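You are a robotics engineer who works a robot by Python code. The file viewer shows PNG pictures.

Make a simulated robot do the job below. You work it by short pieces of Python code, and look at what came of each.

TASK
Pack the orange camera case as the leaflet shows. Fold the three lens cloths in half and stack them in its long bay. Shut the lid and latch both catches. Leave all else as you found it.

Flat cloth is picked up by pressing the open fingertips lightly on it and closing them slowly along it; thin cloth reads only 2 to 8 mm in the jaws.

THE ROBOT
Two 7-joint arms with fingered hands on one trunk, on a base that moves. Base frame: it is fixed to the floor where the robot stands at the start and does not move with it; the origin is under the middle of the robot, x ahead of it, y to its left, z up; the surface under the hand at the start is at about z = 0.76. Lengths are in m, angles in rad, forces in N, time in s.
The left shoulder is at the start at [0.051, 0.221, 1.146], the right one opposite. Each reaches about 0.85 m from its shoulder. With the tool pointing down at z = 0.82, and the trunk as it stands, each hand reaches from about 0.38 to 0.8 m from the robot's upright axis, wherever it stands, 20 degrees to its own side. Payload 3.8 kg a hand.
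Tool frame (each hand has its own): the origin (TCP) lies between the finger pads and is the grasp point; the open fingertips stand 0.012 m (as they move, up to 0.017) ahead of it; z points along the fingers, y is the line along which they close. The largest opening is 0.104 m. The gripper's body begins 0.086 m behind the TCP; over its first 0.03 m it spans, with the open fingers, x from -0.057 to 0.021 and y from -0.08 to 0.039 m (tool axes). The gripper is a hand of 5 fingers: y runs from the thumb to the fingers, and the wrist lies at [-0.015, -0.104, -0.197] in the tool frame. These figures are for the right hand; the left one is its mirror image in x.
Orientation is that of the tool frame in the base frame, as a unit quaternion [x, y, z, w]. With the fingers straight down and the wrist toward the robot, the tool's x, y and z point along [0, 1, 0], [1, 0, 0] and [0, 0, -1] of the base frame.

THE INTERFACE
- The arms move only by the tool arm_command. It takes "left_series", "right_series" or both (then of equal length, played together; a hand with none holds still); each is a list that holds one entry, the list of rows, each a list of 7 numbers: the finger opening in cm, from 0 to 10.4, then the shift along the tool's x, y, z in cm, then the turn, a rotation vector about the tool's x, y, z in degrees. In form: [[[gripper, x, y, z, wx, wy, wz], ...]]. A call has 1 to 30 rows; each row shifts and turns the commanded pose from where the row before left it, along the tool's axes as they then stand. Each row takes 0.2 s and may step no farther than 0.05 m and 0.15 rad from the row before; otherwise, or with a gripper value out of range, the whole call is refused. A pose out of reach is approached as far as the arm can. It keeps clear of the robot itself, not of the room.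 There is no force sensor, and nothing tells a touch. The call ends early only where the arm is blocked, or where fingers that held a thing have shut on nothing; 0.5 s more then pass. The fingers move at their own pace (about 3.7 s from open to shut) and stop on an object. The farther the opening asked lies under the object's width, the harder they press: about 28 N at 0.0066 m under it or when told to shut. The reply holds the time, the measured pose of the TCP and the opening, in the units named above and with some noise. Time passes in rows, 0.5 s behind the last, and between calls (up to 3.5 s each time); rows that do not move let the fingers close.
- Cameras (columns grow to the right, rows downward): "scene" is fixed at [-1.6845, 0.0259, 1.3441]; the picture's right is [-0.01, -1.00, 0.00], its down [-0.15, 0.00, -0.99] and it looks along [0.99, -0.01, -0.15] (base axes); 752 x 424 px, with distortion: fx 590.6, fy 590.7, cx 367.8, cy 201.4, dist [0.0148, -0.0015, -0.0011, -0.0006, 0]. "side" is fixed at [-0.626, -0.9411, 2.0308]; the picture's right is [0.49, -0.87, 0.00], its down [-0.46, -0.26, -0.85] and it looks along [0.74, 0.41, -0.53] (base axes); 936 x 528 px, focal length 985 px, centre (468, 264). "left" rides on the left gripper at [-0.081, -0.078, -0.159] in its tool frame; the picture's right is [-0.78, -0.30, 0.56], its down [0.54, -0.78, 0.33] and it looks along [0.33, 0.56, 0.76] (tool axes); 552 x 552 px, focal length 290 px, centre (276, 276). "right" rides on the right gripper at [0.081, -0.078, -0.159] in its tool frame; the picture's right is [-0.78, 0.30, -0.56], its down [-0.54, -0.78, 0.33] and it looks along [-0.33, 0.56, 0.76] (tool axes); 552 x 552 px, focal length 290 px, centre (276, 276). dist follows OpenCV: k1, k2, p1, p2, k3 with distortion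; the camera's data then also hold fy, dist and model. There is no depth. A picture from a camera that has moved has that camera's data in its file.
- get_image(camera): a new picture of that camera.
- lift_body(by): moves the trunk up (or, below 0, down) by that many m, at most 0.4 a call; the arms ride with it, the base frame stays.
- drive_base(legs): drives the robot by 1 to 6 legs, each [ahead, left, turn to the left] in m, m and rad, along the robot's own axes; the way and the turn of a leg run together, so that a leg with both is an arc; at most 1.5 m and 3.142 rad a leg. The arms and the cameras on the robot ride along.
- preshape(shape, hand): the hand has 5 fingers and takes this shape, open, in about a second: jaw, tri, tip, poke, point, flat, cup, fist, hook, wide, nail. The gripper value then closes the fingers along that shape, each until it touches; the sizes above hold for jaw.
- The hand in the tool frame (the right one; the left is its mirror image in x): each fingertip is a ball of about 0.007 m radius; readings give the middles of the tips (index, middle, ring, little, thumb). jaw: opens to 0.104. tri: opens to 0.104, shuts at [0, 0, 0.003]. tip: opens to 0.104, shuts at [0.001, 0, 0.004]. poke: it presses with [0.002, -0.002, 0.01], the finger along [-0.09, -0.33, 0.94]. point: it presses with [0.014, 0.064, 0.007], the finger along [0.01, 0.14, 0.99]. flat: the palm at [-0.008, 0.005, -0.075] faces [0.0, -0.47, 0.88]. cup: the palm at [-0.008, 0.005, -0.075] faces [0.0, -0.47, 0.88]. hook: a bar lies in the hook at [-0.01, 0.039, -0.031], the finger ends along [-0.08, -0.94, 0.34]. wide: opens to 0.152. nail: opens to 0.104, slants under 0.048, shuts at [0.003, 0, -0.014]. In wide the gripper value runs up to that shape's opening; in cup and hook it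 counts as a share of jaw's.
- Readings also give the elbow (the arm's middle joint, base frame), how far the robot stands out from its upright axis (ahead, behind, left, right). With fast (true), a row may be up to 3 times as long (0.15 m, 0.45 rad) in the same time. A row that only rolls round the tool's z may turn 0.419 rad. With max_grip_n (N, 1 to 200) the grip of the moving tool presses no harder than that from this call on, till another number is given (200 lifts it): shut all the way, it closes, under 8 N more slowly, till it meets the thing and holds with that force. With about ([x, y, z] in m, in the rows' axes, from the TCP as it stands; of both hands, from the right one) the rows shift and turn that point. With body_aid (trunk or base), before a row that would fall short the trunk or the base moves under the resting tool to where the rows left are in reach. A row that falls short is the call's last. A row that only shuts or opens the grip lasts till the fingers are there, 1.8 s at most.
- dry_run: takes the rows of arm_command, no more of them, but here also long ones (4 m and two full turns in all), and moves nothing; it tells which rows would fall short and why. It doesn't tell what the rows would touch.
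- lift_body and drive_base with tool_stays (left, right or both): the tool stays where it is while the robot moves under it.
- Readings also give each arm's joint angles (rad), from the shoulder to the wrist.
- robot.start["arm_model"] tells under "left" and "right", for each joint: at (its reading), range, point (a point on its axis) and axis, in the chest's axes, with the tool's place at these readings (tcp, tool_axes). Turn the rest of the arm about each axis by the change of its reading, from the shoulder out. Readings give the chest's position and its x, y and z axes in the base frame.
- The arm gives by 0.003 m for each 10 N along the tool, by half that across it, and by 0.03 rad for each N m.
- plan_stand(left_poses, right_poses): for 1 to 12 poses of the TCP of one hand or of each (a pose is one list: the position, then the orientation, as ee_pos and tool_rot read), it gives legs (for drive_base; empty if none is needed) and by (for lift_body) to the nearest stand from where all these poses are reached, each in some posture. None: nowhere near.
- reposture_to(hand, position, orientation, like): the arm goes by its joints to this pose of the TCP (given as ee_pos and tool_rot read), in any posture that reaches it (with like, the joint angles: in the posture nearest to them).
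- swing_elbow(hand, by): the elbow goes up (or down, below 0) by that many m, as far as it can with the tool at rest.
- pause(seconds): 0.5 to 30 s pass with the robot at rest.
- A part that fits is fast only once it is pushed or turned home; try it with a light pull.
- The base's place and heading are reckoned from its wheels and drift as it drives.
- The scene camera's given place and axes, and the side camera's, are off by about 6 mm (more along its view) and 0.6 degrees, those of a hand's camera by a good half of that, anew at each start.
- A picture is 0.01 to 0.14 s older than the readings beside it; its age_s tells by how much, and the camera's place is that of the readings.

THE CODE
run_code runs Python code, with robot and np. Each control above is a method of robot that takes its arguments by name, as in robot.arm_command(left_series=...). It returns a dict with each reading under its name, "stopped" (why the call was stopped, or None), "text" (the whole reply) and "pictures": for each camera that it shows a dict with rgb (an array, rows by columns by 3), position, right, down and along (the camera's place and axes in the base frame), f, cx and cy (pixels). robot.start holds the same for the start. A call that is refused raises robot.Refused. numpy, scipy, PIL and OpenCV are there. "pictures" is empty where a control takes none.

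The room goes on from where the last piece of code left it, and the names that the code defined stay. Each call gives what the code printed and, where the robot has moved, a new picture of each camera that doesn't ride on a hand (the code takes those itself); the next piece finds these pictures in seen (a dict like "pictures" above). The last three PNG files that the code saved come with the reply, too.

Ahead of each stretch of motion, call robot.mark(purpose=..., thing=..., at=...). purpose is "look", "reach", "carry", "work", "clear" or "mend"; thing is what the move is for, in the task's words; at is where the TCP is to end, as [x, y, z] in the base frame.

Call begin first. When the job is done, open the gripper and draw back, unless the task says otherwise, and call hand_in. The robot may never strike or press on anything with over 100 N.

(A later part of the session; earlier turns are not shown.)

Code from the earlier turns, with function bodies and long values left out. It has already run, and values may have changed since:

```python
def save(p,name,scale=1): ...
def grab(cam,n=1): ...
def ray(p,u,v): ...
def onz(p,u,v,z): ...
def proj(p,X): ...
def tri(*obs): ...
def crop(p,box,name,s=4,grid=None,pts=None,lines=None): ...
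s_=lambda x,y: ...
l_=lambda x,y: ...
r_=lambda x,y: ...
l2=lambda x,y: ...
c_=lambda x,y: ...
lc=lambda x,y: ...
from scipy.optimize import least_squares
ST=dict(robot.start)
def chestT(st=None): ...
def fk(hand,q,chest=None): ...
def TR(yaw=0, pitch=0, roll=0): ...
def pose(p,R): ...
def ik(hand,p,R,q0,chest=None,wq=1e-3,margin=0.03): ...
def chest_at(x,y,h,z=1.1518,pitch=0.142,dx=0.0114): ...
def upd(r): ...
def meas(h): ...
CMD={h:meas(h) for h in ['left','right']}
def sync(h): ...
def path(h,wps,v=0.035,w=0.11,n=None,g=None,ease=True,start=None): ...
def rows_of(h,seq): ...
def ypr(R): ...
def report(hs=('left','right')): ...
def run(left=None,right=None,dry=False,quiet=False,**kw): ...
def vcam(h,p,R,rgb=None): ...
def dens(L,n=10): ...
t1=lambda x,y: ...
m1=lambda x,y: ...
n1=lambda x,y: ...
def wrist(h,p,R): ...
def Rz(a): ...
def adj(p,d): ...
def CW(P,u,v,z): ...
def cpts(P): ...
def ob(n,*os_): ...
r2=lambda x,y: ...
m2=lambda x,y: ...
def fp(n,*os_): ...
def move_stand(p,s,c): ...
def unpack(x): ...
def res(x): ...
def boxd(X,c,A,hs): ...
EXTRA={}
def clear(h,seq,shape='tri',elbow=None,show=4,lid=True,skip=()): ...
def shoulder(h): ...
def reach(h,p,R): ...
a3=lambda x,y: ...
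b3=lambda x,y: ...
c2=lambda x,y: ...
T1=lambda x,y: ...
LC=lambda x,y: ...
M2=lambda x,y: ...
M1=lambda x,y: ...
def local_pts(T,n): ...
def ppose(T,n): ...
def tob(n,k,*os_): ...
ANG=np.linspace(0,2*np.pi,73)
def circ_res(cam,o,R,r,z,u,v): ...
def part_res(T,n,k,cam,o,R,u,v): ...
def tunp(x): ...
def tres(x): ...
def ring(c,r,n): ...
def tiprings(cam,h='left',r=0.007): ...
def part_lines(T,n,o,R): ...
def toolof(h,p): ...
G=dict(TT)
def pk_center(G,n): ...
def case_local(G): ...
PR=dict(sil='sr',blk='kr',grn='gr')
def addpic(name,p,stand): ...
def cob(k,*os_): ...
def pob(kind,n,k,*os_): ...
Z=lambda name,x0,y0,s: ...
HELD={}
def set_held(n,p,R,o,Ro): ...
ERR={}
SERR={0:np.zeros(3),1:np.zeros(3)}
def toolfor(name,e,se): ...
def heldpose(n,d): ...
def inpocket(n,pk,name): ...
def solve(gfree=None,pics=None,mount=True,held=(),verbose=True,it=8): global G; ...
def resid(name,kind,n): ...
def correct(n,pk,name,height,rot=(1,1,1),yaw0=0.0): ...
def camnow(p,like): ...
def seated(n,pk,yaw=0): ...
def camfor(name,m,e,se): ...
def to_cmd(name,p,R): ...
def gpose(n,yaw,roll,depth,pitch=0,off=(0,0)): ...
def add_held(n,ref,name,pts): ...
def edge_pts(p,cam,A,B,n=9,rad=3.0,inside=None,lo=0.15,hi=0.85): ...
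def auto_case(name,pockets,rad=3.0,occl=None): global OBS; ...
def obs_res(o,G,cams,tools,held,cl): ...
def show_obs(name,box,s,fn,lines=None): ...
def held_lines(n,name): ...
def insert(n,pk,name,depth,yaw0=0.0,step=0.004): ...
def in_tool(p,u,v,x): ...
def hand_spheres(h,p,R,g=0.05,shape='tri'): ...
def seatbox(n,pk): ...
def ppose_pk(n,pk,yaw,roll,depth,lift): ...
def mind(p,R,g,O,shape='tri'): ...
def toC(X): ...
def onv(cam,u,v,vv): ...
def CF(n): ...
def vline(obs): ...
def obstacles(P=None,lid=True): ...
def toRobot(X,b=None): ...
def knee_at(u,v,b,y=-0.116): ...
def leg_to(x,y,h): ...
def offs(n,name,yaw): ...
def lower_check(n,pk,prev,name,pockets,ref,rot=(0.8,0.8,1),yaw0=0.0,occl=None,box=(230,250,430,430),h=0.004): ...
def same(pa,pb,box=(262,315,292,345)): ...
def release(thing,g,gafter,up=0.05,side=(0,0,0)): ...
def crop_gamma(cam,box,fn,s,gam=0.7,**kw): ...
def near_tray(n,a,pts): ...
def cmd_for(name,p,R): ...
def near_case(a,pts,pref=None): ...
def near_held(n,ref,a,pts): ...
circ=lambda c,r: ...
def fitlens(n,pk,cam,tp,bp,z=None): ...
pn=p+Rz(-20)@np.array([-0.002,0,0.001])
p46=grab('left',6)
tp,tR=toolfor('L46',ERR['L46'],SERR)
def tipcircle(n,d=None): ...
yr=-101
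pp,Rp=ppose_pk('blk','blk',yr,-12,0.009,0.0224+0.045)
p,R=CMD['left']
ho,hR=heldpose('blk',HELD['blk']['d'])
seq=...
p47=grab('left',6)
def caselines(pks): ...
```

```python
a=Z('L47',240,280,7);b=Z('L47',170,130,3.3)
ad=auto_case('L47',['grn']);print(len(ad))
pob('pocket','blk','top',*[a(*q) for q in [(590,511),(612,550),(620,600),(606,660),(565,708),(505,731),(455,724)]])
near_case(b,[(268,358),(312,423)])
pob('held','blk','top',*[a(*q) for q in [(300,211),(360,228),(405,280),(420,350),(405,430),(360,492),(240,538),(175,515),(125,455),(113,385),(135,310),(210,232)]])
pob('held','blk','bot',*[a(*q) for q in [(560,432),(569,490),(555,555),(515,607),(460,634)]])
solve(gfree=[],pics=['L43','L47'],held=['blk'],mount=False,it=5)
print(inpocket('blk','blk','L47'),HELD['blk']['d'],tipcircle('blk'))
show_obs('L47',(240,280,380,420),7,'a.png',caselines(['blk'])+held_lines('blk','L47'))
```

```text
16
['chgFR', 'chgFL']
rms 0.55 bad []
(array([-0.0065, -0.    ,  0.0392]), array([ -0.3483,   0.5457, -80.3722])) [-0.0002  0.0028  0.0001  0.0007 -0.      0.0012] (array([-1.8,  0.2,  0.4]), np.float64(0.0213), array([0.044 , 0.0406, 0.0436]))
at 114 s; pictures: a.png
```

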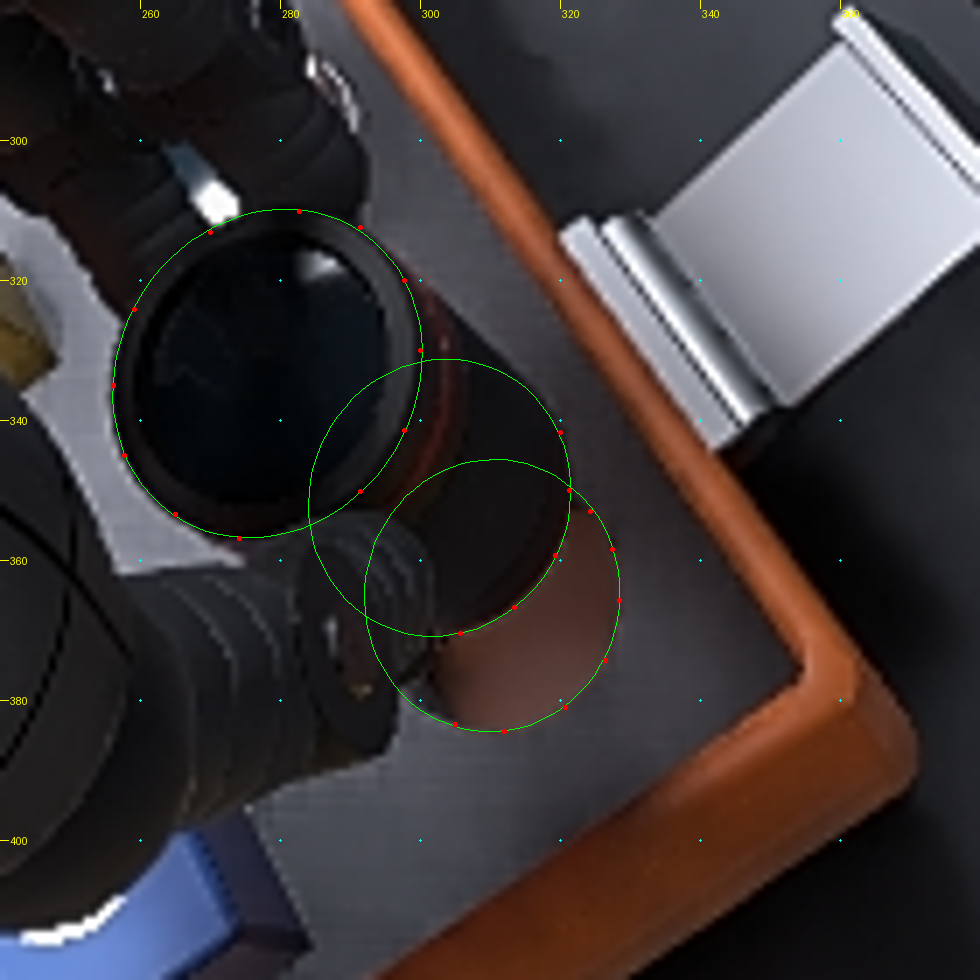

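```python
HELD['blk']['d'][3:]*=0.4
pn,Rn=correct('blk','blk','L47',0.004,rot=(0.7,0.7,0))
run(path('left',[(pn+[0,0,0.012],Rn),(pn,Rn)],v=0.011,g=0))
p48=grab('left',8);addpic('L48',p48,2);ERR['L48']=ERR['L47'].copy()
print(ST['left_fingertips'])
show_obs('L48',(170,130,450,450),3.3,'a.png',caselines(['blk','chg','grn'])+held_lines('blk','L48'))
crop_gamma(p48,(245,295,345,395),'b.png',10,0.5,grid=10)
```

```text
NOTE ["left joints allow a turn about the tool's z of: [2.618, -0.524]"]
left pos [0.6183 0.3231 0.8375] ypr [-106.8    0.4  -11.5] err [ 0.5 -1.  -1.3] [-0.2  0.1 -0. ] grip 0.0252 q [ 0.97  2.02 -1.44  2.3   2.28 -0.91 -1.43] elbow [0.51, 0.5991, 1.2181]
t 115.7 base [0.2694, 0.1623, -0.548] chest [0.2797, 0.1571, 1.1525] stopped None
[[-0.0092, 0.02, 0.0049], [0.009, 0.0185, 0.0047], [0.0253, -0.0043, -0.0648], [0.037, -0.0043, -0.0705], [-0.0002, -0.0212, 0.0034]]
at 116 s; pictures: scene, side, a.png, b.png
```

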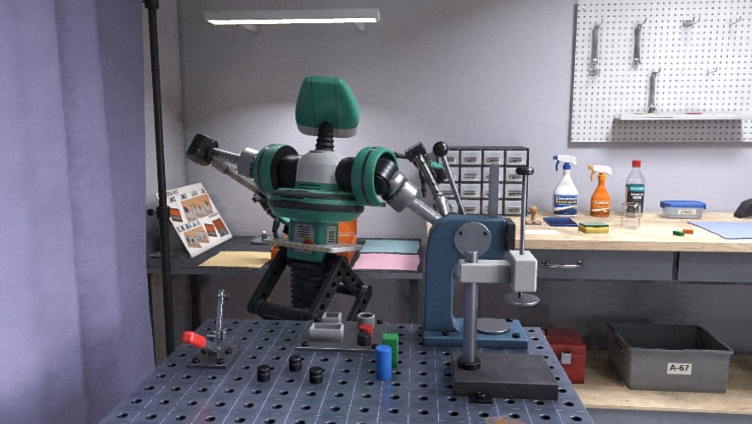

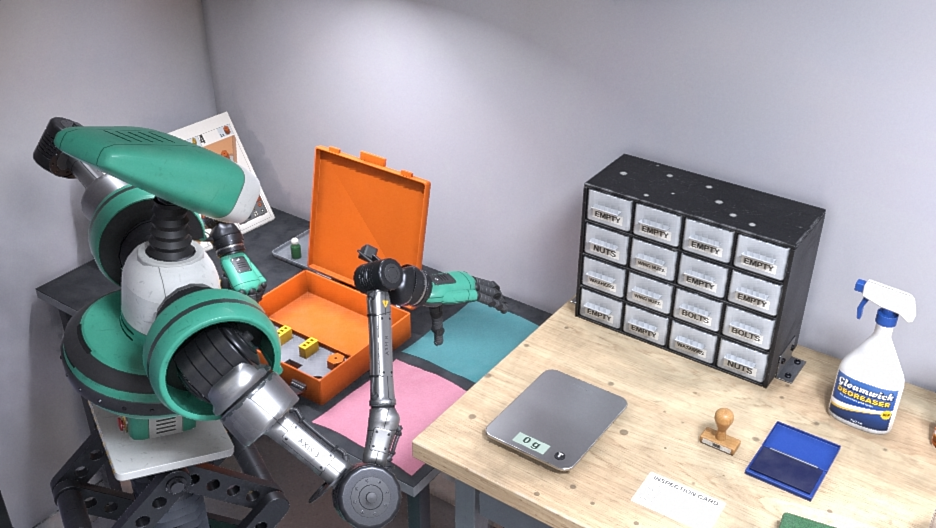

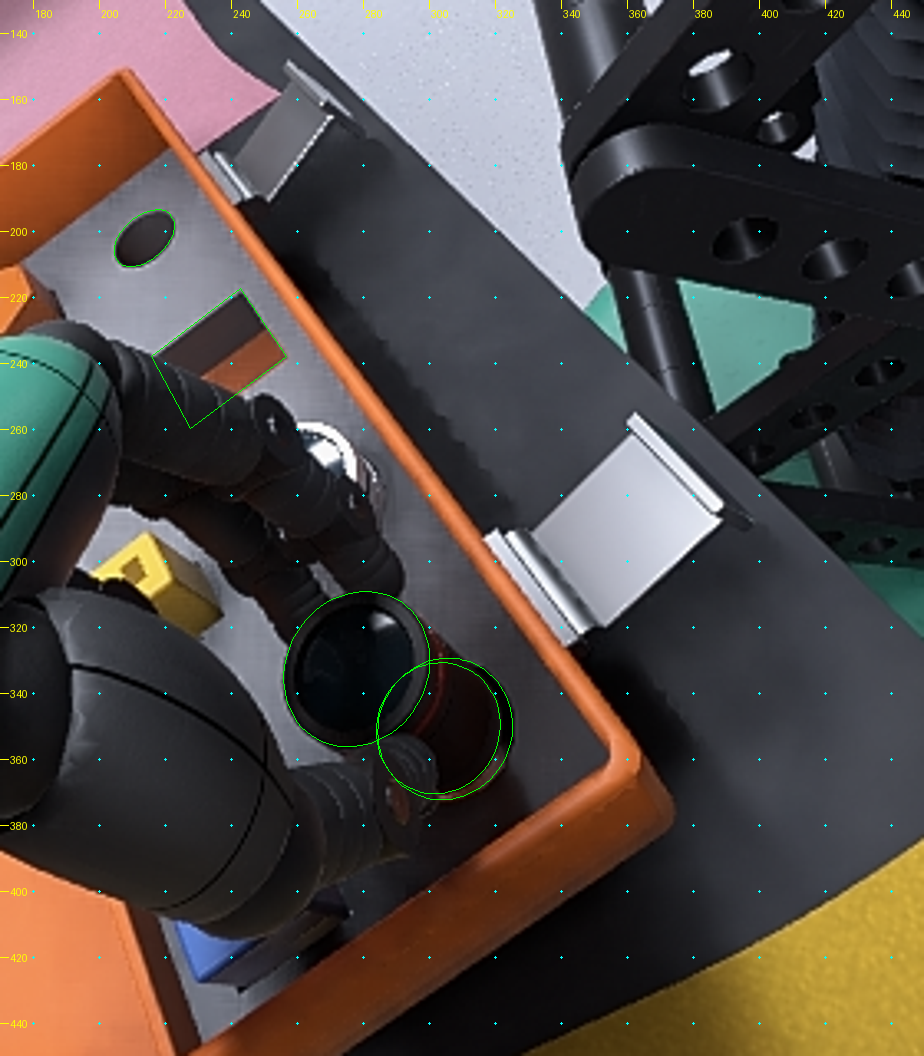

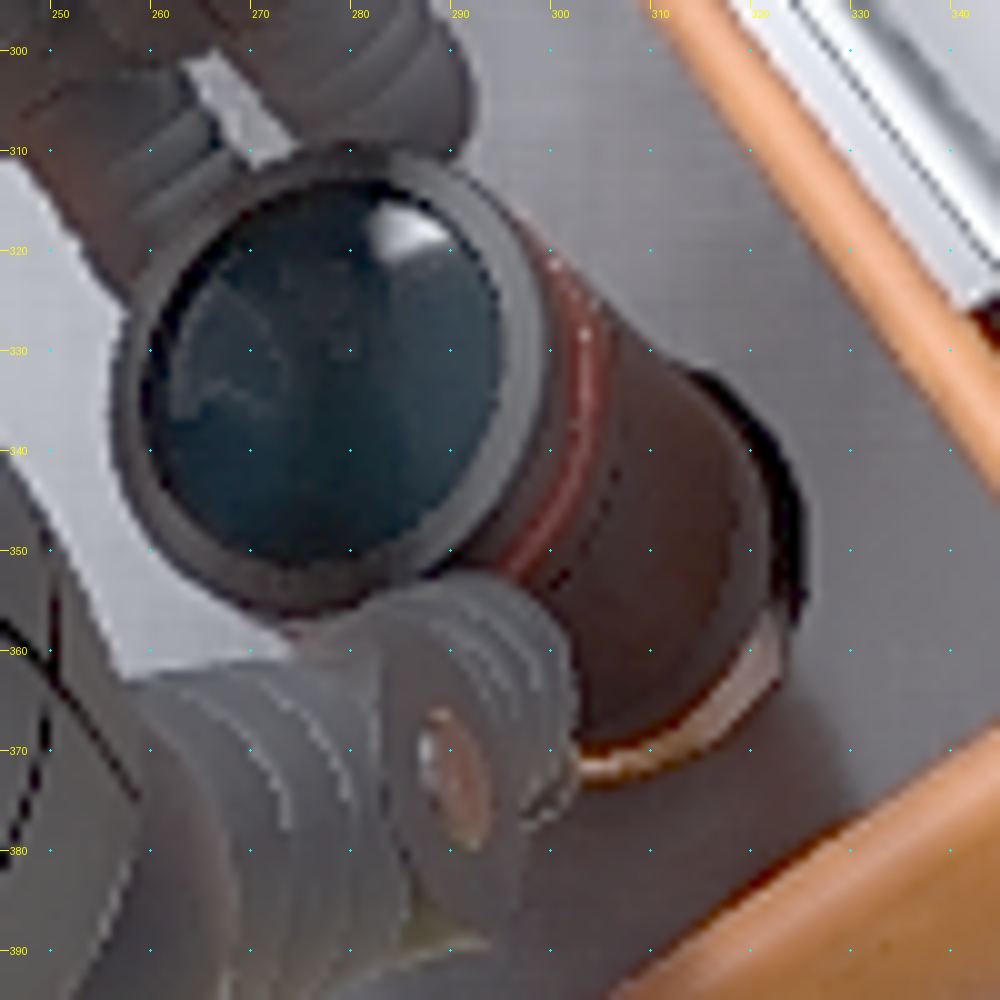

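```python
a=Z('L48',245,295,10);b=Z('L48',170,130,3.3)
ad=auto_case('L48',['grn']);print(len(ad))
pob('pocket','blk','top',*[a(*q) for q in [(700,363),(760,400),(795,465),(809,540),(801,620),(778,685),(720,745),(660,776),(600,789)]])
near_case(b,[(241,291),(288,356),(153,355)])
pob('held','blk','top',*[a(*q) for q in [(450,163),(520,240),(545,340),(520,450),(460,540),(310,619),(210,595),(135,515),(109,420),(125,315)]])
pob('held','blk','bot',*[a(*q) for q in [(755,465),(770,540),(755,625),(705,700),(620,745)]])
solve(gfree=[],pics=['L43','L47','L48'],held=['blk'],mount=False,it=5)
print(inpocket('blk','blk','L48'),HELD['blk']['d'],tipcircle('blk'))
show_obs('L48',(245,295,345,395),10,'a.png',caselines(['blk'])+held_lines('blk','L48'))
tp,tR=toolfor('L48',ERR['L48'],SERR)
print([toC(tp+tR@np.array(t)).round(4) for t in np.array(ST['left_fingertips'])[[0,1,4]]],pk_center(G,'blk'))
```

```text
16
['chgFR', 'chgFL', 'chgBR']
rms 0.85 bad [(('blk', 'top', 'L48'), [1.1]), (('blk', 'top', 'L48'), [1.1])]
(array([ 0.0011, -0.0009,  0.0022]), array([ -0.5427,  -0.06  , -80.3923])) [-0.0006 -0.0053  0.0002  0.0003 -0.      0.001 ] (array([-1.8,  0.2,  0.3]), np.float64(0.0213), array([0.0437, 0.0404, 0.0434]))
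[array([0.0206, 0.2474, 0.0723]), array([0.0385, 0.2456, 0.0689]), array([0.037 , 0.2862, 0.0717])] [0.0317 0.2664 0.0263]
at 116 s; pictures: a.png
```

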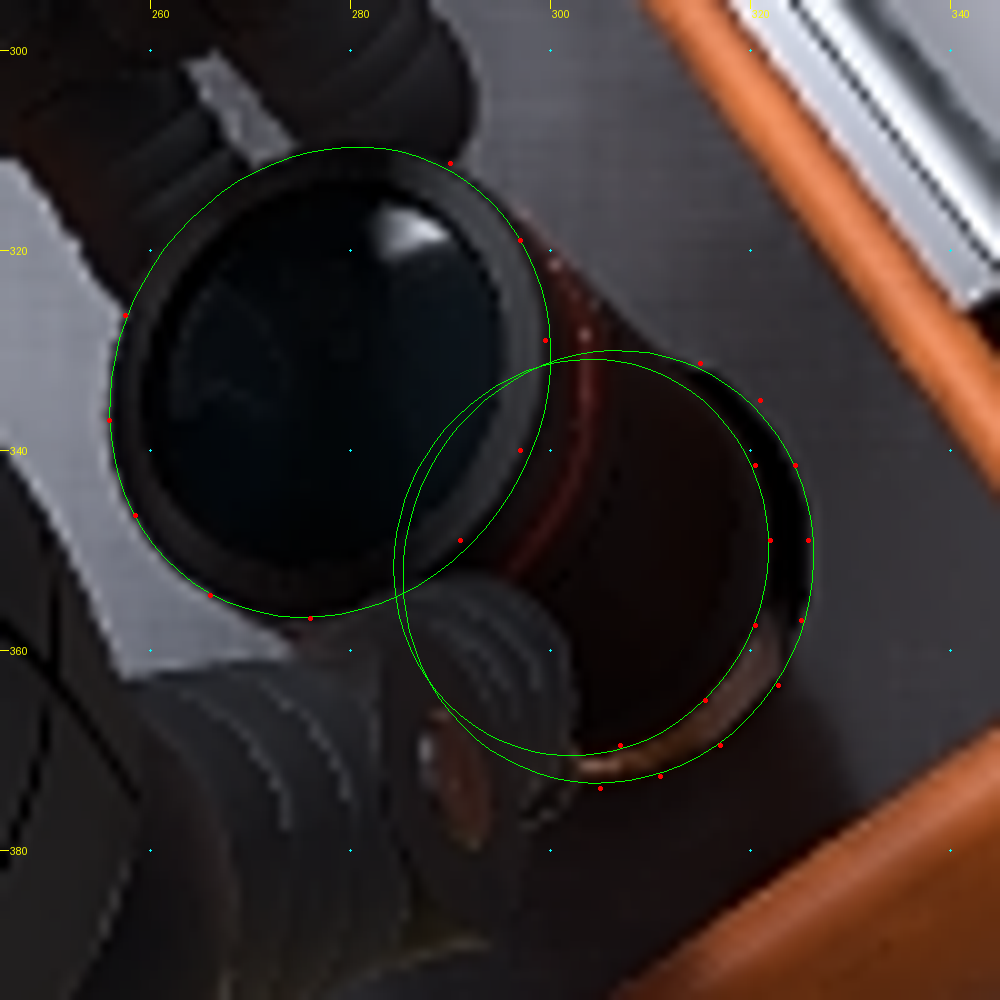

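```python
p,R=CMD['left'];pn=p+Rz(G['ca'])@np.array([-0.0008,0.0008,0])
e0=meas('left')[0][2]-p[2]
run([(pn,R,0),(pn+[0,0,-0.003],R,0),(pn+[0,0,-0.0065],R,0)])
e1=meas('left')[0][2]-CMD['left'][0][2];q=grab('left',4);print(e0,e1,same(p48,q))
if e1-e0<0.0009 and max(abs(np.array(same(p48,q)[:2])))<=1:
    run([(pn+[0,0,-0.0105],R,0),(pn+[0,0,-0.014],R,0)]);q=grab('left',4);print(same(p48,q))
print(ST['left_fingertips'])
crop_gamma(q,(225,275,385,435),'b.png',6,0.5,grid=10)
```

```text
NOTE ["left joints allow a turn about the tool's z of: [2.618, -0.524]"]
left pos [0.6173 0.3235 0.8315] ypr [-106.7    0.5  -11.5] err [ 0.2 -1.5 -0.8] [-0.3  0.1 -0.1] grip 0.0252 q [ 0.97  2.01 -1.45  2.29  2.27 -0.89 -1.44] elbow [0.512, 0.5979, 1.2159]
t 116.8 base [0.2694, 0.1623, -0.548] chest [0.2796, 0.1571, 1.1525] stopped None
-0.00125765874131345 -0.000757658741313505 (0, 0, 0.99)
NOTE ["left joints allow a turn about the tool's z of: [2.618, -0.698]"]
left pos [0.6168 0.3235 0.8241] ypr [-106.7    0.4  -11.7] err [-0.3 -1.5 -0.7] [-0.2 -0.  -0.1] grip 0.0258 q [ 0.96  1.99 -1.47  2.28  2.27 -0.87 -1.45] elbow [0.5161, 0.598, 1.213]
t 117.6 base [0.2695, 0.1624, -0.548] chest [0.2797, 0.1572, 1.1525] stopped None
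(0, 0, 0.95)
[[-0.0078, 0.0199, 0.0047], [0.009, 0.0185, 0.0047], [0.0253, -0.0043, -0.0648], [0.037, -0.0043, -0.0705], [-0.0024, -0.0212, 0.0033]]
at 118 s; pictures: scene, side, b.png
```

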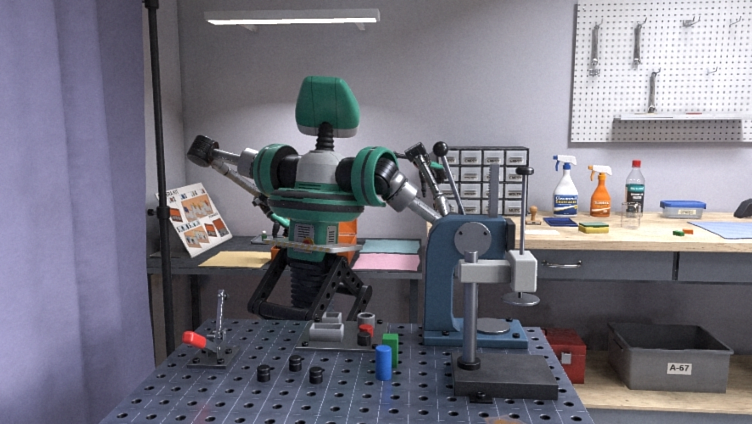

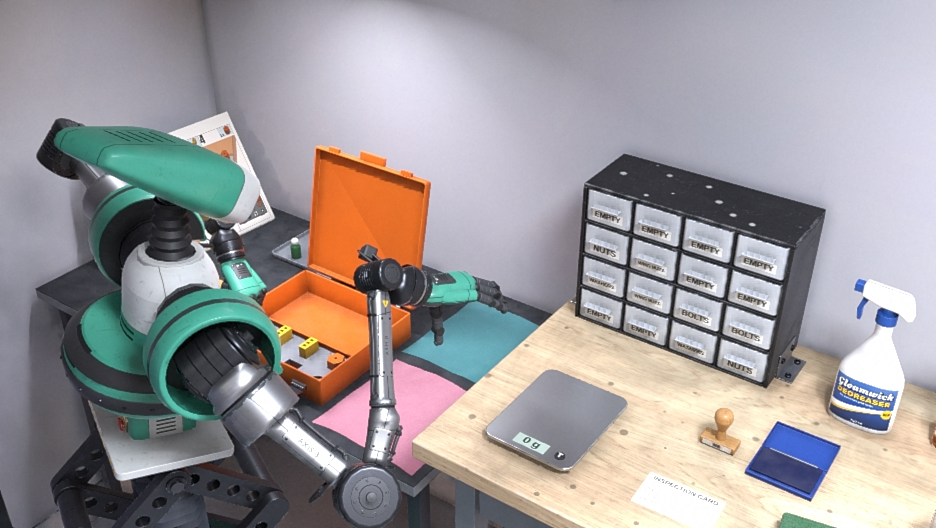

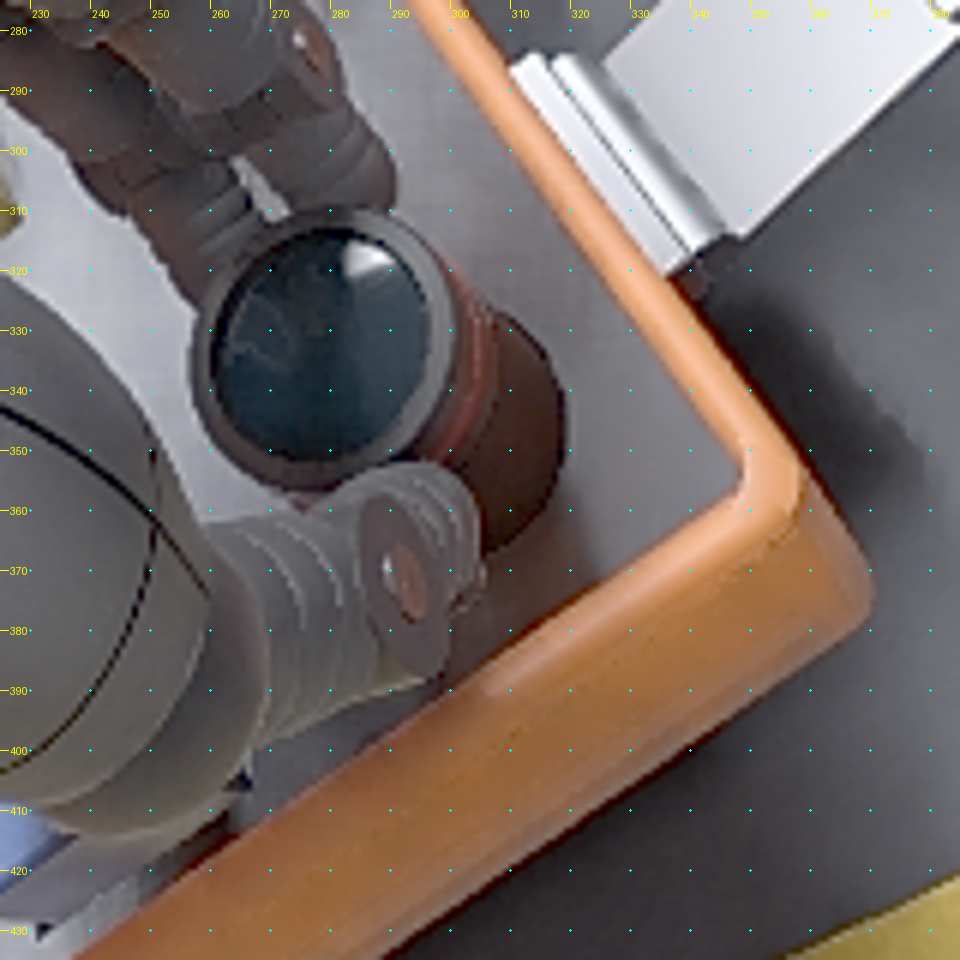

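```python
p49=release('black lens',3.5,3.3,up=0.045)
addpic('L49',p49,2);ERR['L49']=ERR['L48'].copy()
ad=auto_case('L49',['grn']);print(len(ad))
solve(gfree=[],pics=['L47','L48','L49'],held=[],mount=False,it=4)
show_obs('L49',(220,250,400,430),5,'a.png',seated('blk','blk')[1:]+seated('sil','sil')[1:])
crop_gamma(p49,(220,250,400,430),'b.png',5,0.5,grid=10)
```

```text
NOTE ["left joints allow a turn about the tool's z of: [2.618, -0.524]"]
left pos [0.6181 0.3266 0.8694] ypr [-106.8    0.4  -11.4] err [-1.  -1.4 -0.4] [-0.1  0.2 -0. ] grip 0.0326 q [ 1.01  2.1  -1.38  2.34  2.33 -0.98 -1.41] elbow [0.4911, 0.6001, 1.2299]
t 119.6 base [0.2694, 0.1623, -0.548] chest [0.2792, 0.1571, 1.1525] stopped None
16
rms 0.78 bad []
at 120 s; pictures: scene, side, a.png, b.png
```

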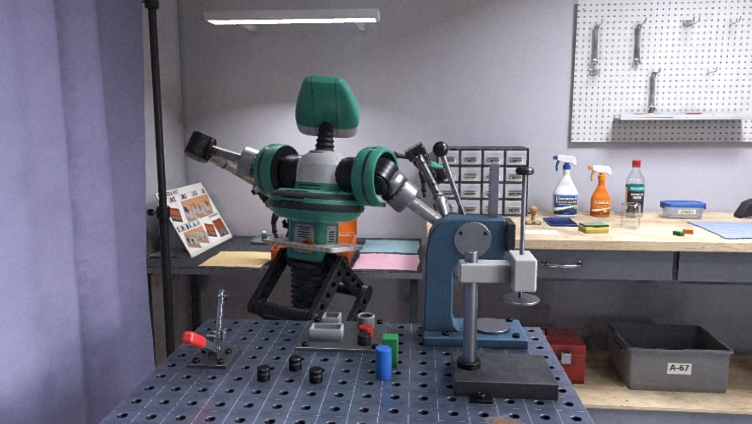

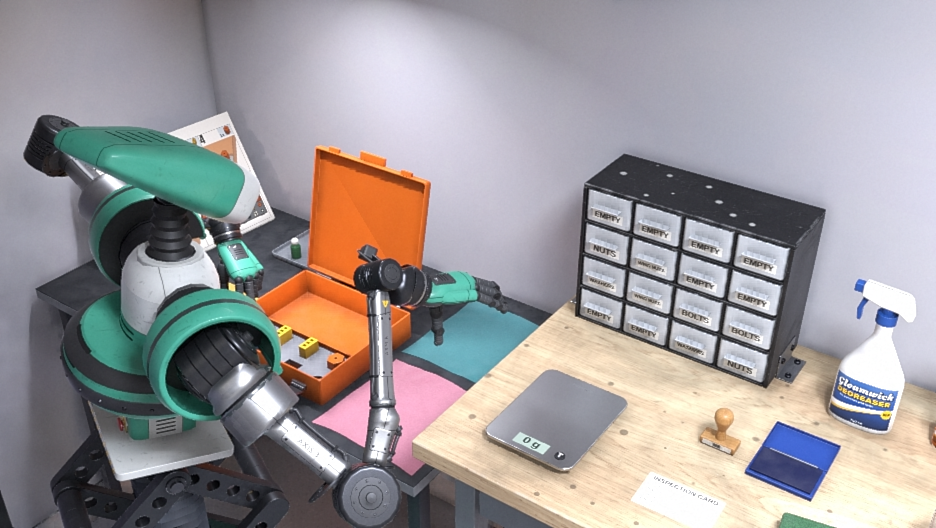

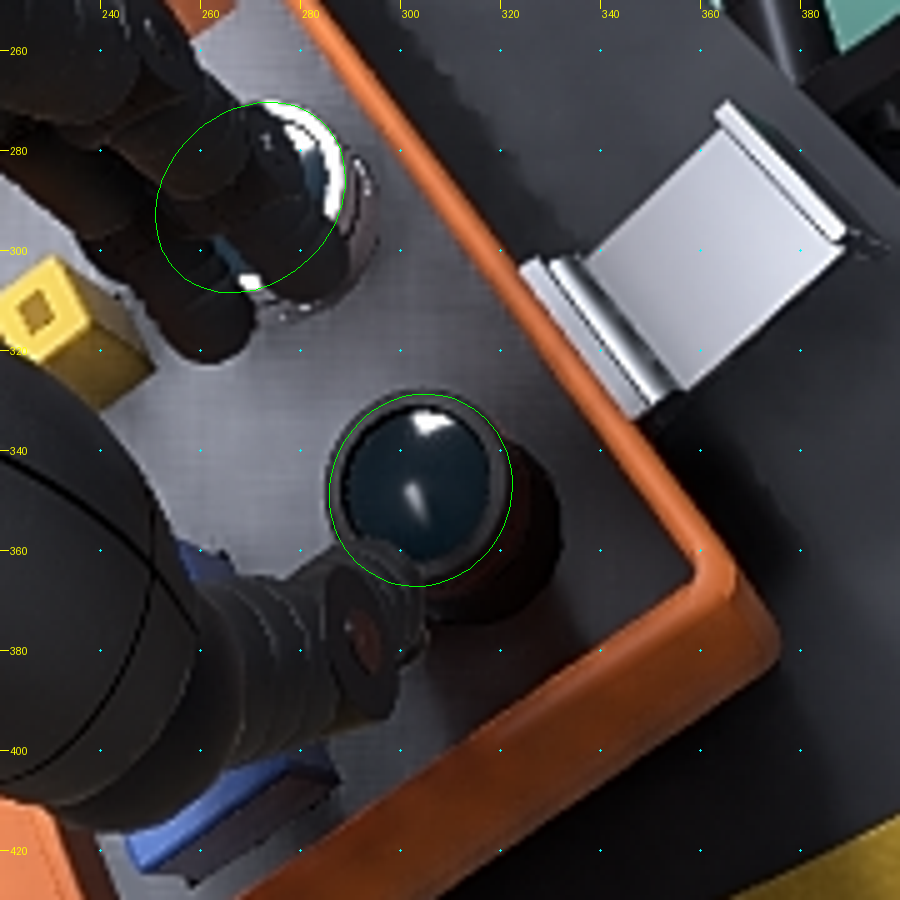

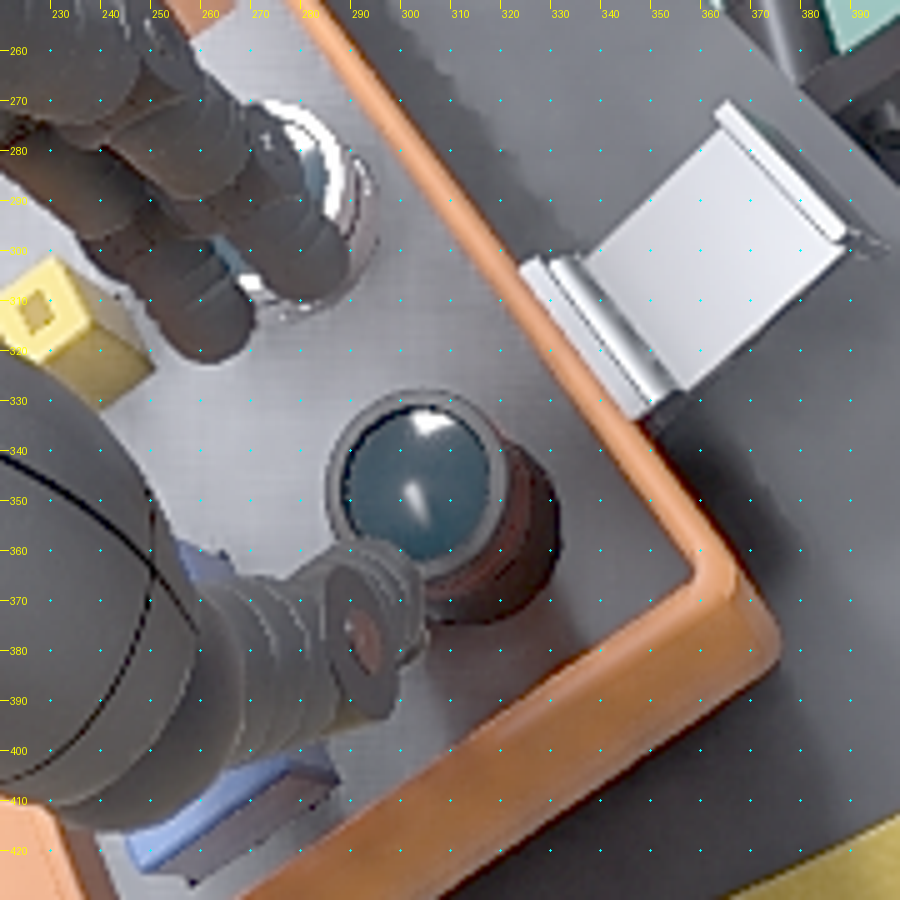

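```python
EXTRA['blk']=seatbox('blk','blk')
for yr in (-70,-80,-90,-100):
  for roll in (-5,-10,-15):
    pp,Rp=ppose_pk('grn','grn',yr,roll,0.0015,0.006)
    print(yr,roll,pp,reach('left',pp,Rp),reach('left',pp+[0,0,0.06],Rp),end=' ');clear('left',[(pp,Rp,2.6)],show=3)
def gpose_ball(yaw,roll,depth):
    R=TR(yaw,0,roll);c=np.array([G['grn_x'],G['grn_y'],G['zf']+G['ball_h']-depth]);return c-R@np.array([0.0,0,0.004]),R
for yaw in (-10,-20,-30):
    pg,Rg=gpose_ball(yaw,-10,0.0015);print(yaw,pg,reach('left',pg,Rg),end=' ');clear('left',[(pg,Rg,3.3)],skip=('Tgrn',),elbow=(0.64,0.52,1.08))
```

```text
-70 -5 [0.588  0.102  0.8139] 0.244 0.216 clear: [('wR', np.float64(0.003), 'finger', 0), ('wF', np.float64(0.011), 'thumb', 0), ('hex', np.float64(0.02), 'finger', 0)]
-70 -10 [0.5883 0.1021 0.8139] 0.256 0.229 clear: [('wR', np.float64(0.004), 'finger', 0), ('wF', np.float64(0.012), 'thumb', 0), ('hex', np.float64(0.019), 'finger', 0)]
-70 -15 [0.5885 0.1022 0.8138] 0.269 0.242 clear: [('wR', np.float64(0.004), 'finger', 0), ('wF', np.float64(0.013), 'thumb', 0), ('hex', np.float64(0.019), 'finger', 0)]
-80 -5 [0.588  0.102  0.8139] 0.259 0.233 clear: [('wR', np.float64(0.004), 'finger', 0), ('wF', np.float64(0.015), 'finger', 0), ('hex', np.float64(0.022), 'finger', 0)]
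-80 -10 [0.5883 0.102  0.8139] 0.273 0.247 clear: [('wR', np.float64(0.004), 'finger', 0), ('wF', np.float64(0.015), 'finger', 0), ('hex', np.float64(0.022), 'finger', 0)]
-80 -15 [0.5886 0.102  0.8138] 0.287 0.262 clear: [('wR', np.float64(0.004), 'finger', 0), ('wF', np.float64(0.015), 'finger', 0), ('hex', np.float64(0.022), 'finger', 0)]
-90 -5 [0.588  0.1019 0.8139] 0.275 0.25 clear: [('wR', np.float64(0.003), 'finger', 0), ('wF', np.float64(0.011), 'finger', 0), ('hex', np.float64(0.026), 'finger', 0)]
-90 -10 [0.5883 0.1019 0.8139] 0.29 0.266 clear: [('wR', np.float64(0.003), 'finger', 0), ('wF', np.float64(0.011), 'finger', 0), ('hex', np.float64(0.026), 'finger', 0)]
-90 -15 [0.5886 0.1018 0.8138] 0.306 0.282 clear: [('wR', np.float64(0.003), 'finger', 0), ('wF', np.float64(0.011), 'finger', 0), ('hex', np.float64(0.026), 'finger', 0)]
-100 -5 [0.588  0.1018 0.8139] 0.291 0.268 clear: [('wR', np.float64(0.002), 'finger', 0), ('wF', np.float64(0.007), 'finger', 0), ('hex', np.float64(0.029), 'finger', 0)]
-100 -10 [0.5883 0.1018 0.8139] 0.308 0.285 clear: [('wR', np.float64(0.002), 'finger', 0), ('wF', np.float64(0.008), 'finger', 0), ('hex', np.float64(0.029), 'finger', 0)]
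-100 -15 [0.5885 0.1017 0.8138] 0.325 0.302 clear: [('wR', np.float64(0.001), 'finger', 0), ('wF', np.float64(0.008), 'finger', 0), ('hex', np.float64(0.029), 'finger', 0)]
-10 [0.9773 0.4571 0.8078] 0.518 clear: [('lid', np.float64(0.057), 'cam', 0), ('Tchg', np.float64(0.097), 'finger', 0), ('wall', np.float64(0.113), 'finger', 0), ('wB', np.float64(0.139), 'thumb', 0)]
-20 [0.9774 0.457  0.8078] 0.536 clear: [('lid', np.float64(0.075), 'cam', 0), ('Tchg', np.float64(0.094), 'finger', 0), ('wall', np.float64(0.112), 'finger', 0), ('wB', np.float64(0.145), 'thumb', 0)]
-30 [0.9775 0.457  0.8078] 0.554 clear: [('Tchg', np.float64(0.092), 'finger', 0), ('lid', np.float64(0.093), 'cam', 0), ('wall', np.float64(0.106), 'knuckle', 0), ('wB', np.float64(0.15), 'thumb', 0)]
at 120 s; pictures: none, as the robot has not moved
```

```python
pg,Rg=gpose_ball(-35,-12,0.0015)
seq=path('left',[((0.68,0.36,0.885),TR(-92,0,-12)),((0.80,0.42,0.885),TR(-62,0,-12)),((0.91,0.455,0.872),TR(-42,0,-12)),(pg+[0,0,0.035],Rg)],v=0.045,w=0.13,g=3.3)
clear('left',seq,elbow=ST['left_elbow'])
if run(seq,dry=True):
    robot.mark(purpose='reach',thing='green bottle',at=pg.tolist())
    run(seq)
    solve(gfree=[],pics=['L44','L45'],held=[],mount=False,it=4)
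    p50=grab('left',6);addpic('L50',p50,2);ERR['L50']=ERR['L44'].copy()
    L=part_lines(G,'grn',*ppose(G,'grn'))+part_lines(G,'chg',*ppose(G,'chg'))
    show_obs('L50',(0,0,552,552),1.7,'a.png',L)
    crop_gamma(p50,(255,295,345,385),'b.png',10,0.7,grid=10)
    uv=proj(CF('L50'),ppose(G,'chg')[0]+[0,0,0.02]);cb=(int(uv[0])-45,int(uv[1])-45);print(cb)
    crop_gamma(p50,(cb[0],cb[1],cb[0]+90,cb[1]+90),'c.png',10,1.0,grid=10)
```

```text
clear: [('Tgrn', np.float64(0.019), 'finger', 11), ('wL', np.float64(0.046), 'thumb', 0), ('blk', np.float64(0.051), 'finger', 0), ('wF', np.float64(0.059), 'finger', 0)]
DRY 12 rows: every row is in reach
NOTE ["left joints allow a turn about the tool's z of: [0.524, -2.618]"]
left pos [0.9774 0.4558 0.8416] ypr [-34.8  -0.2 -12.3] err [-0.3 -1.3 -1.2] [ 0.2 -0.3 -0.3] grip 0.0323 q [ 1.    1.53 -1.2   1.09  2.35 -0.86 -0.79] elbow [0.6102, 0.5561, 1.1301]
t 122.5 base [0.2694, 0.1623, -0.548] chest [0.2797, 0.1571, 1.1525] stopped None
rms 0.89 bad [(('chg', 'BR', 'L45'), [-0.3, -1.0])]
(264, 167)
at 122 s; pictures: scene, side, a.png, b.png, c.png
```

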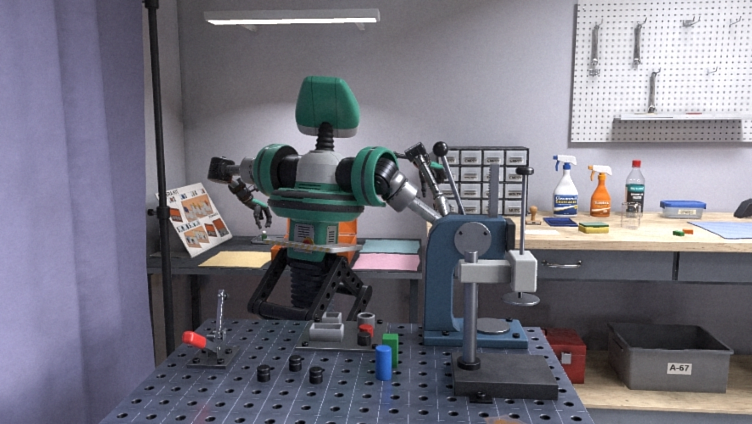

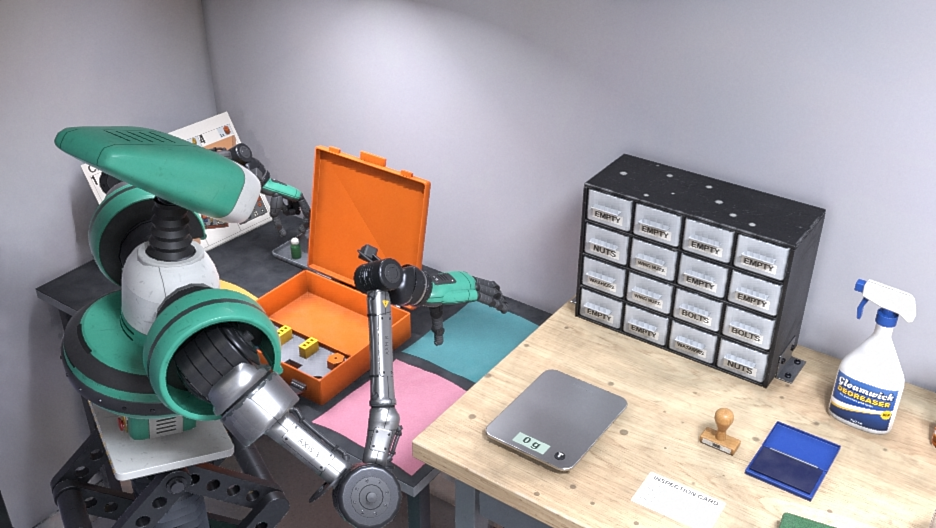

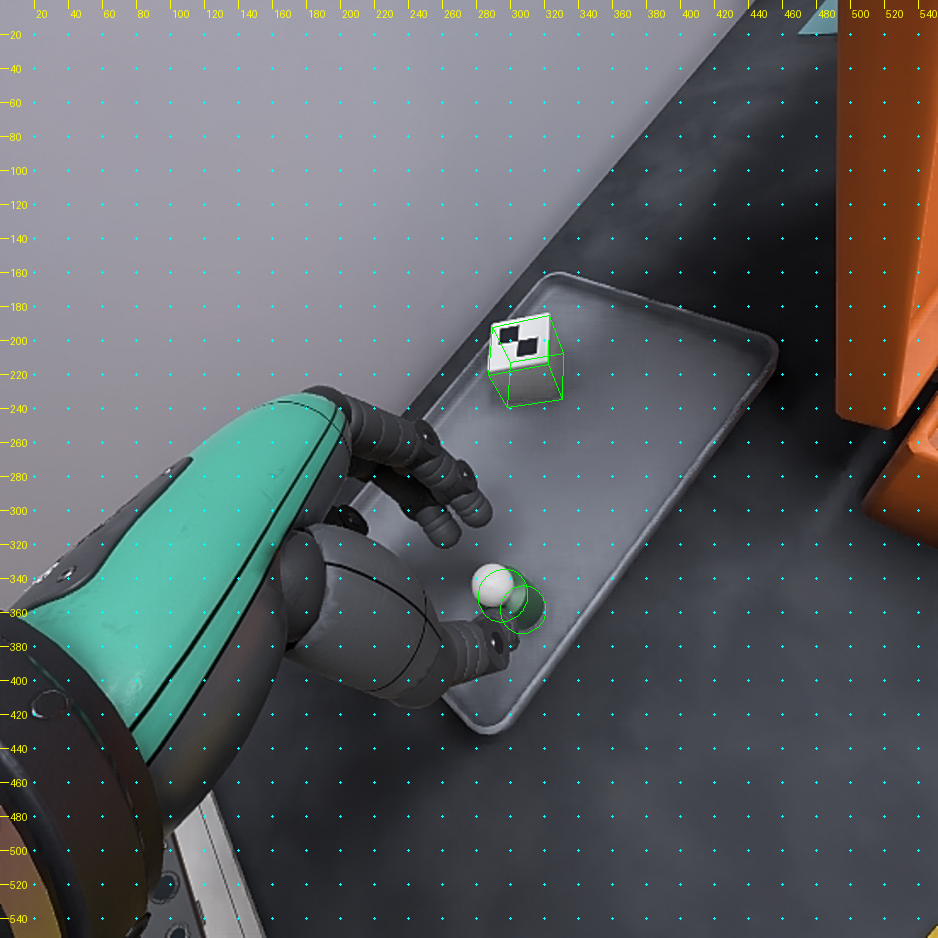

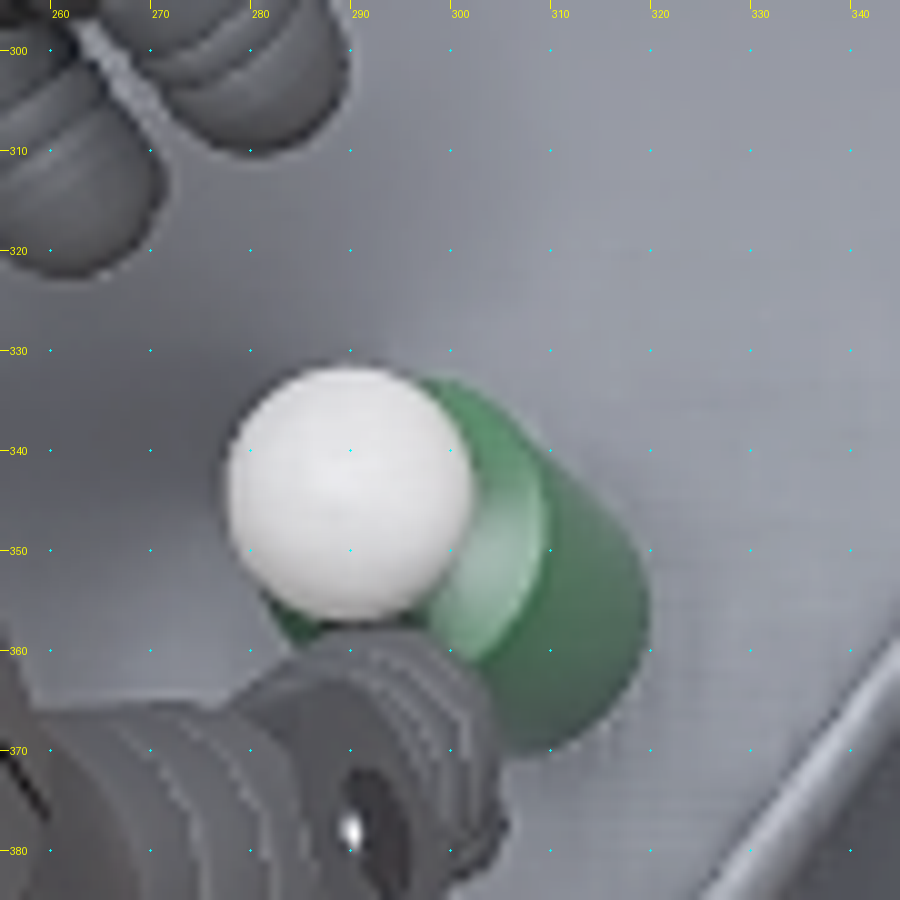

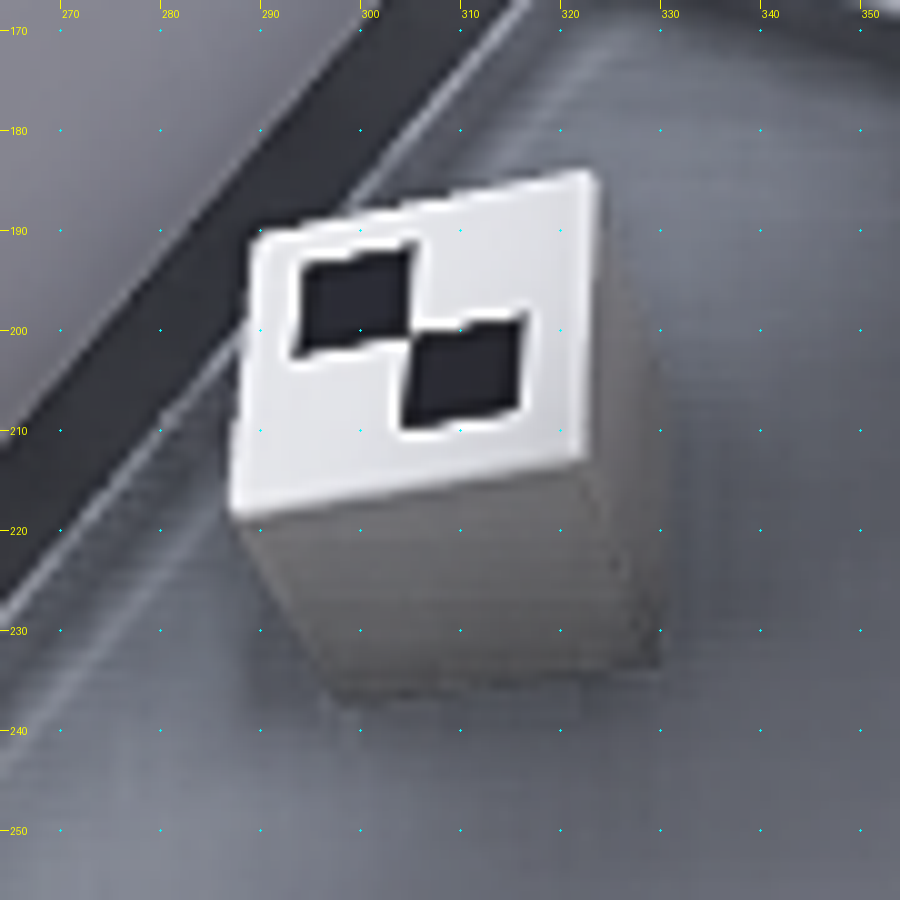

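```python
a=Z('L50',255,295,10);b=Z('L50',264,167,10)
pob('tray','grn','ball',a(349,493))
pob('tray','grn','top',*[a(*q) for q in [(440,378),(500,410),(538,470),(546,540),(522,615),(478,660),(265,600),(295,643)]])
pob('tray','grn','bot',*[a(*q) for q in [(632,545),(651,610),(630,685),(580,738),(520,757)]])
print(near_tray('chg',b,[(252,232),(597,166),(586,463),(229,521),(662,669),(335,708)]))
pob('tray','chg','c',b(412,336))
solve(gfree=['grn_x','grn_y','grn_h','grn_r','ball_h'],pics=['L34','L44','L45','L50'],held=[],mount=False,it=6)
print({k:round(G[k],4) for k in ['grn_x','grn_y','grn_h','grn_r','ball_h']})
pg,Rg=gpose_ball(-35,-12,0.0015);pc,Rc=cmd_for('L50',pg,Rg);print(pc,ypr(Rc),CMD['left'][0])
show_obs('L50',(255,295,345,385),10,'a.png',part_lines(G,'grn',*ppose(G,'grn')))
cam=CF('L50');X=ppose(G,'grn')[0]+[0,0,G['ball_h']];print(12.3*((X-cam['position'])@cam['along'])/290)
```

```text
{'BL': (289.2, 190.2), 'BR': (323.7, 183.6), 'FR': (322.6, 213.3), 'FL': (286.9, 219.1), 'FRb': (330.2, 233.9), 'FLb': (297.5, 237.8)}
rms 0.9 bad [(('chg', 'BR', 'L45'), [-0.2, -1.0])]
{'grn_x': np.float64(0.9773), 'grn_y': np.float64(0.4564), 'grn_h': np.float64(0.0319), 'grn_r': np.float64(0.0122), 'ball_h': np.float64(0.0437)}
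[0.9823 0.4584 0.813 ] [-35.4204   0.6053 -11.6675] [0.9777 0.4571 0.8428]
0.009350890307491734
at 122 s; pictures: a.png
```

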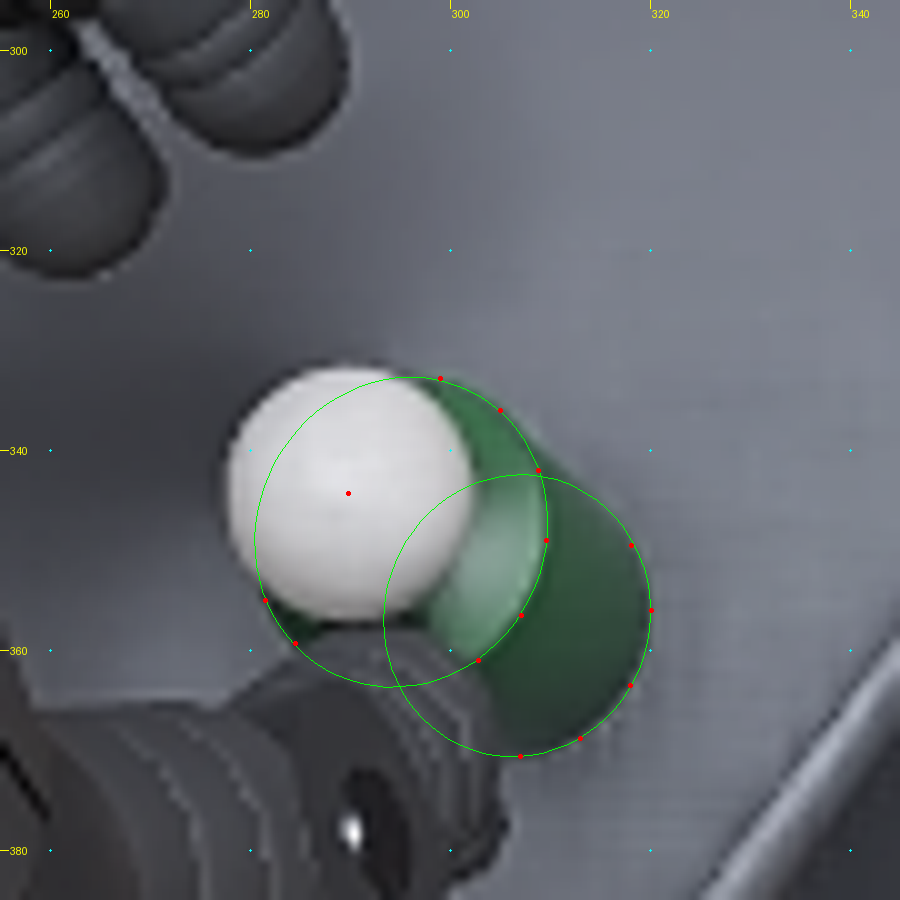

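```python
pg,Rg=gpose_ball(-35,-12,0.0005);pc,Rc=cmd_for('L50',pg,Rg)
run(path('left',[(pc+[0,0,0.016],Rc),(pc,Rc)],v=0.012,g=3.3))
p51=grab('left',6);addpic('L51',p51,2);ERR['L51']=ERR['L50'].copy()
crop_gamma(p51,(255,295,345,385),'b.png',10,0.7,grid=10)
uv=proj(CF('L51'),ppose(G,'chg')[0]+[0,0,0.02]);cb=(int(uv[0])-45,int(uv[1])-45);print(cb)
crop_gamma(p51,(cb[0],cb[1],cb[0]+90,cb[1]+90),'c.png',10,1.0,grid=10)
print(ST['left_fingertips'])
```

```text
NOTE ["left joints allow a turn about the tool's z of: [0.349, -2.443]"]
left pos [0.9813 0.4578 0.812 ] ypr [-35.1   0.3 -11.9] err [-1.  -0.6 -2. ] [ 0.3 -0.2 -0.3] grip 0.0323 q [ 0.95  1.47 -1.21  1.01  2.41 -0.83 -0.88] elbow [0.6181, 0.5469, 1.1159]
t 123.7 base [0.2694, 0.1623, -0.548] chest [0.2798, 0.1572, 1.1525] stopped None
(259, 146)
[[-0.0078, 0.0231, 0.004], [0.0091, 0.0235, 0.0042], [0.0242, -0.0066, -0.0563], [0.0372, -0.0087, -0.0613], [0.0001, -0.0243, 0.0025]]
at 124 s; pictures: scene, side, b.png, c.png
```

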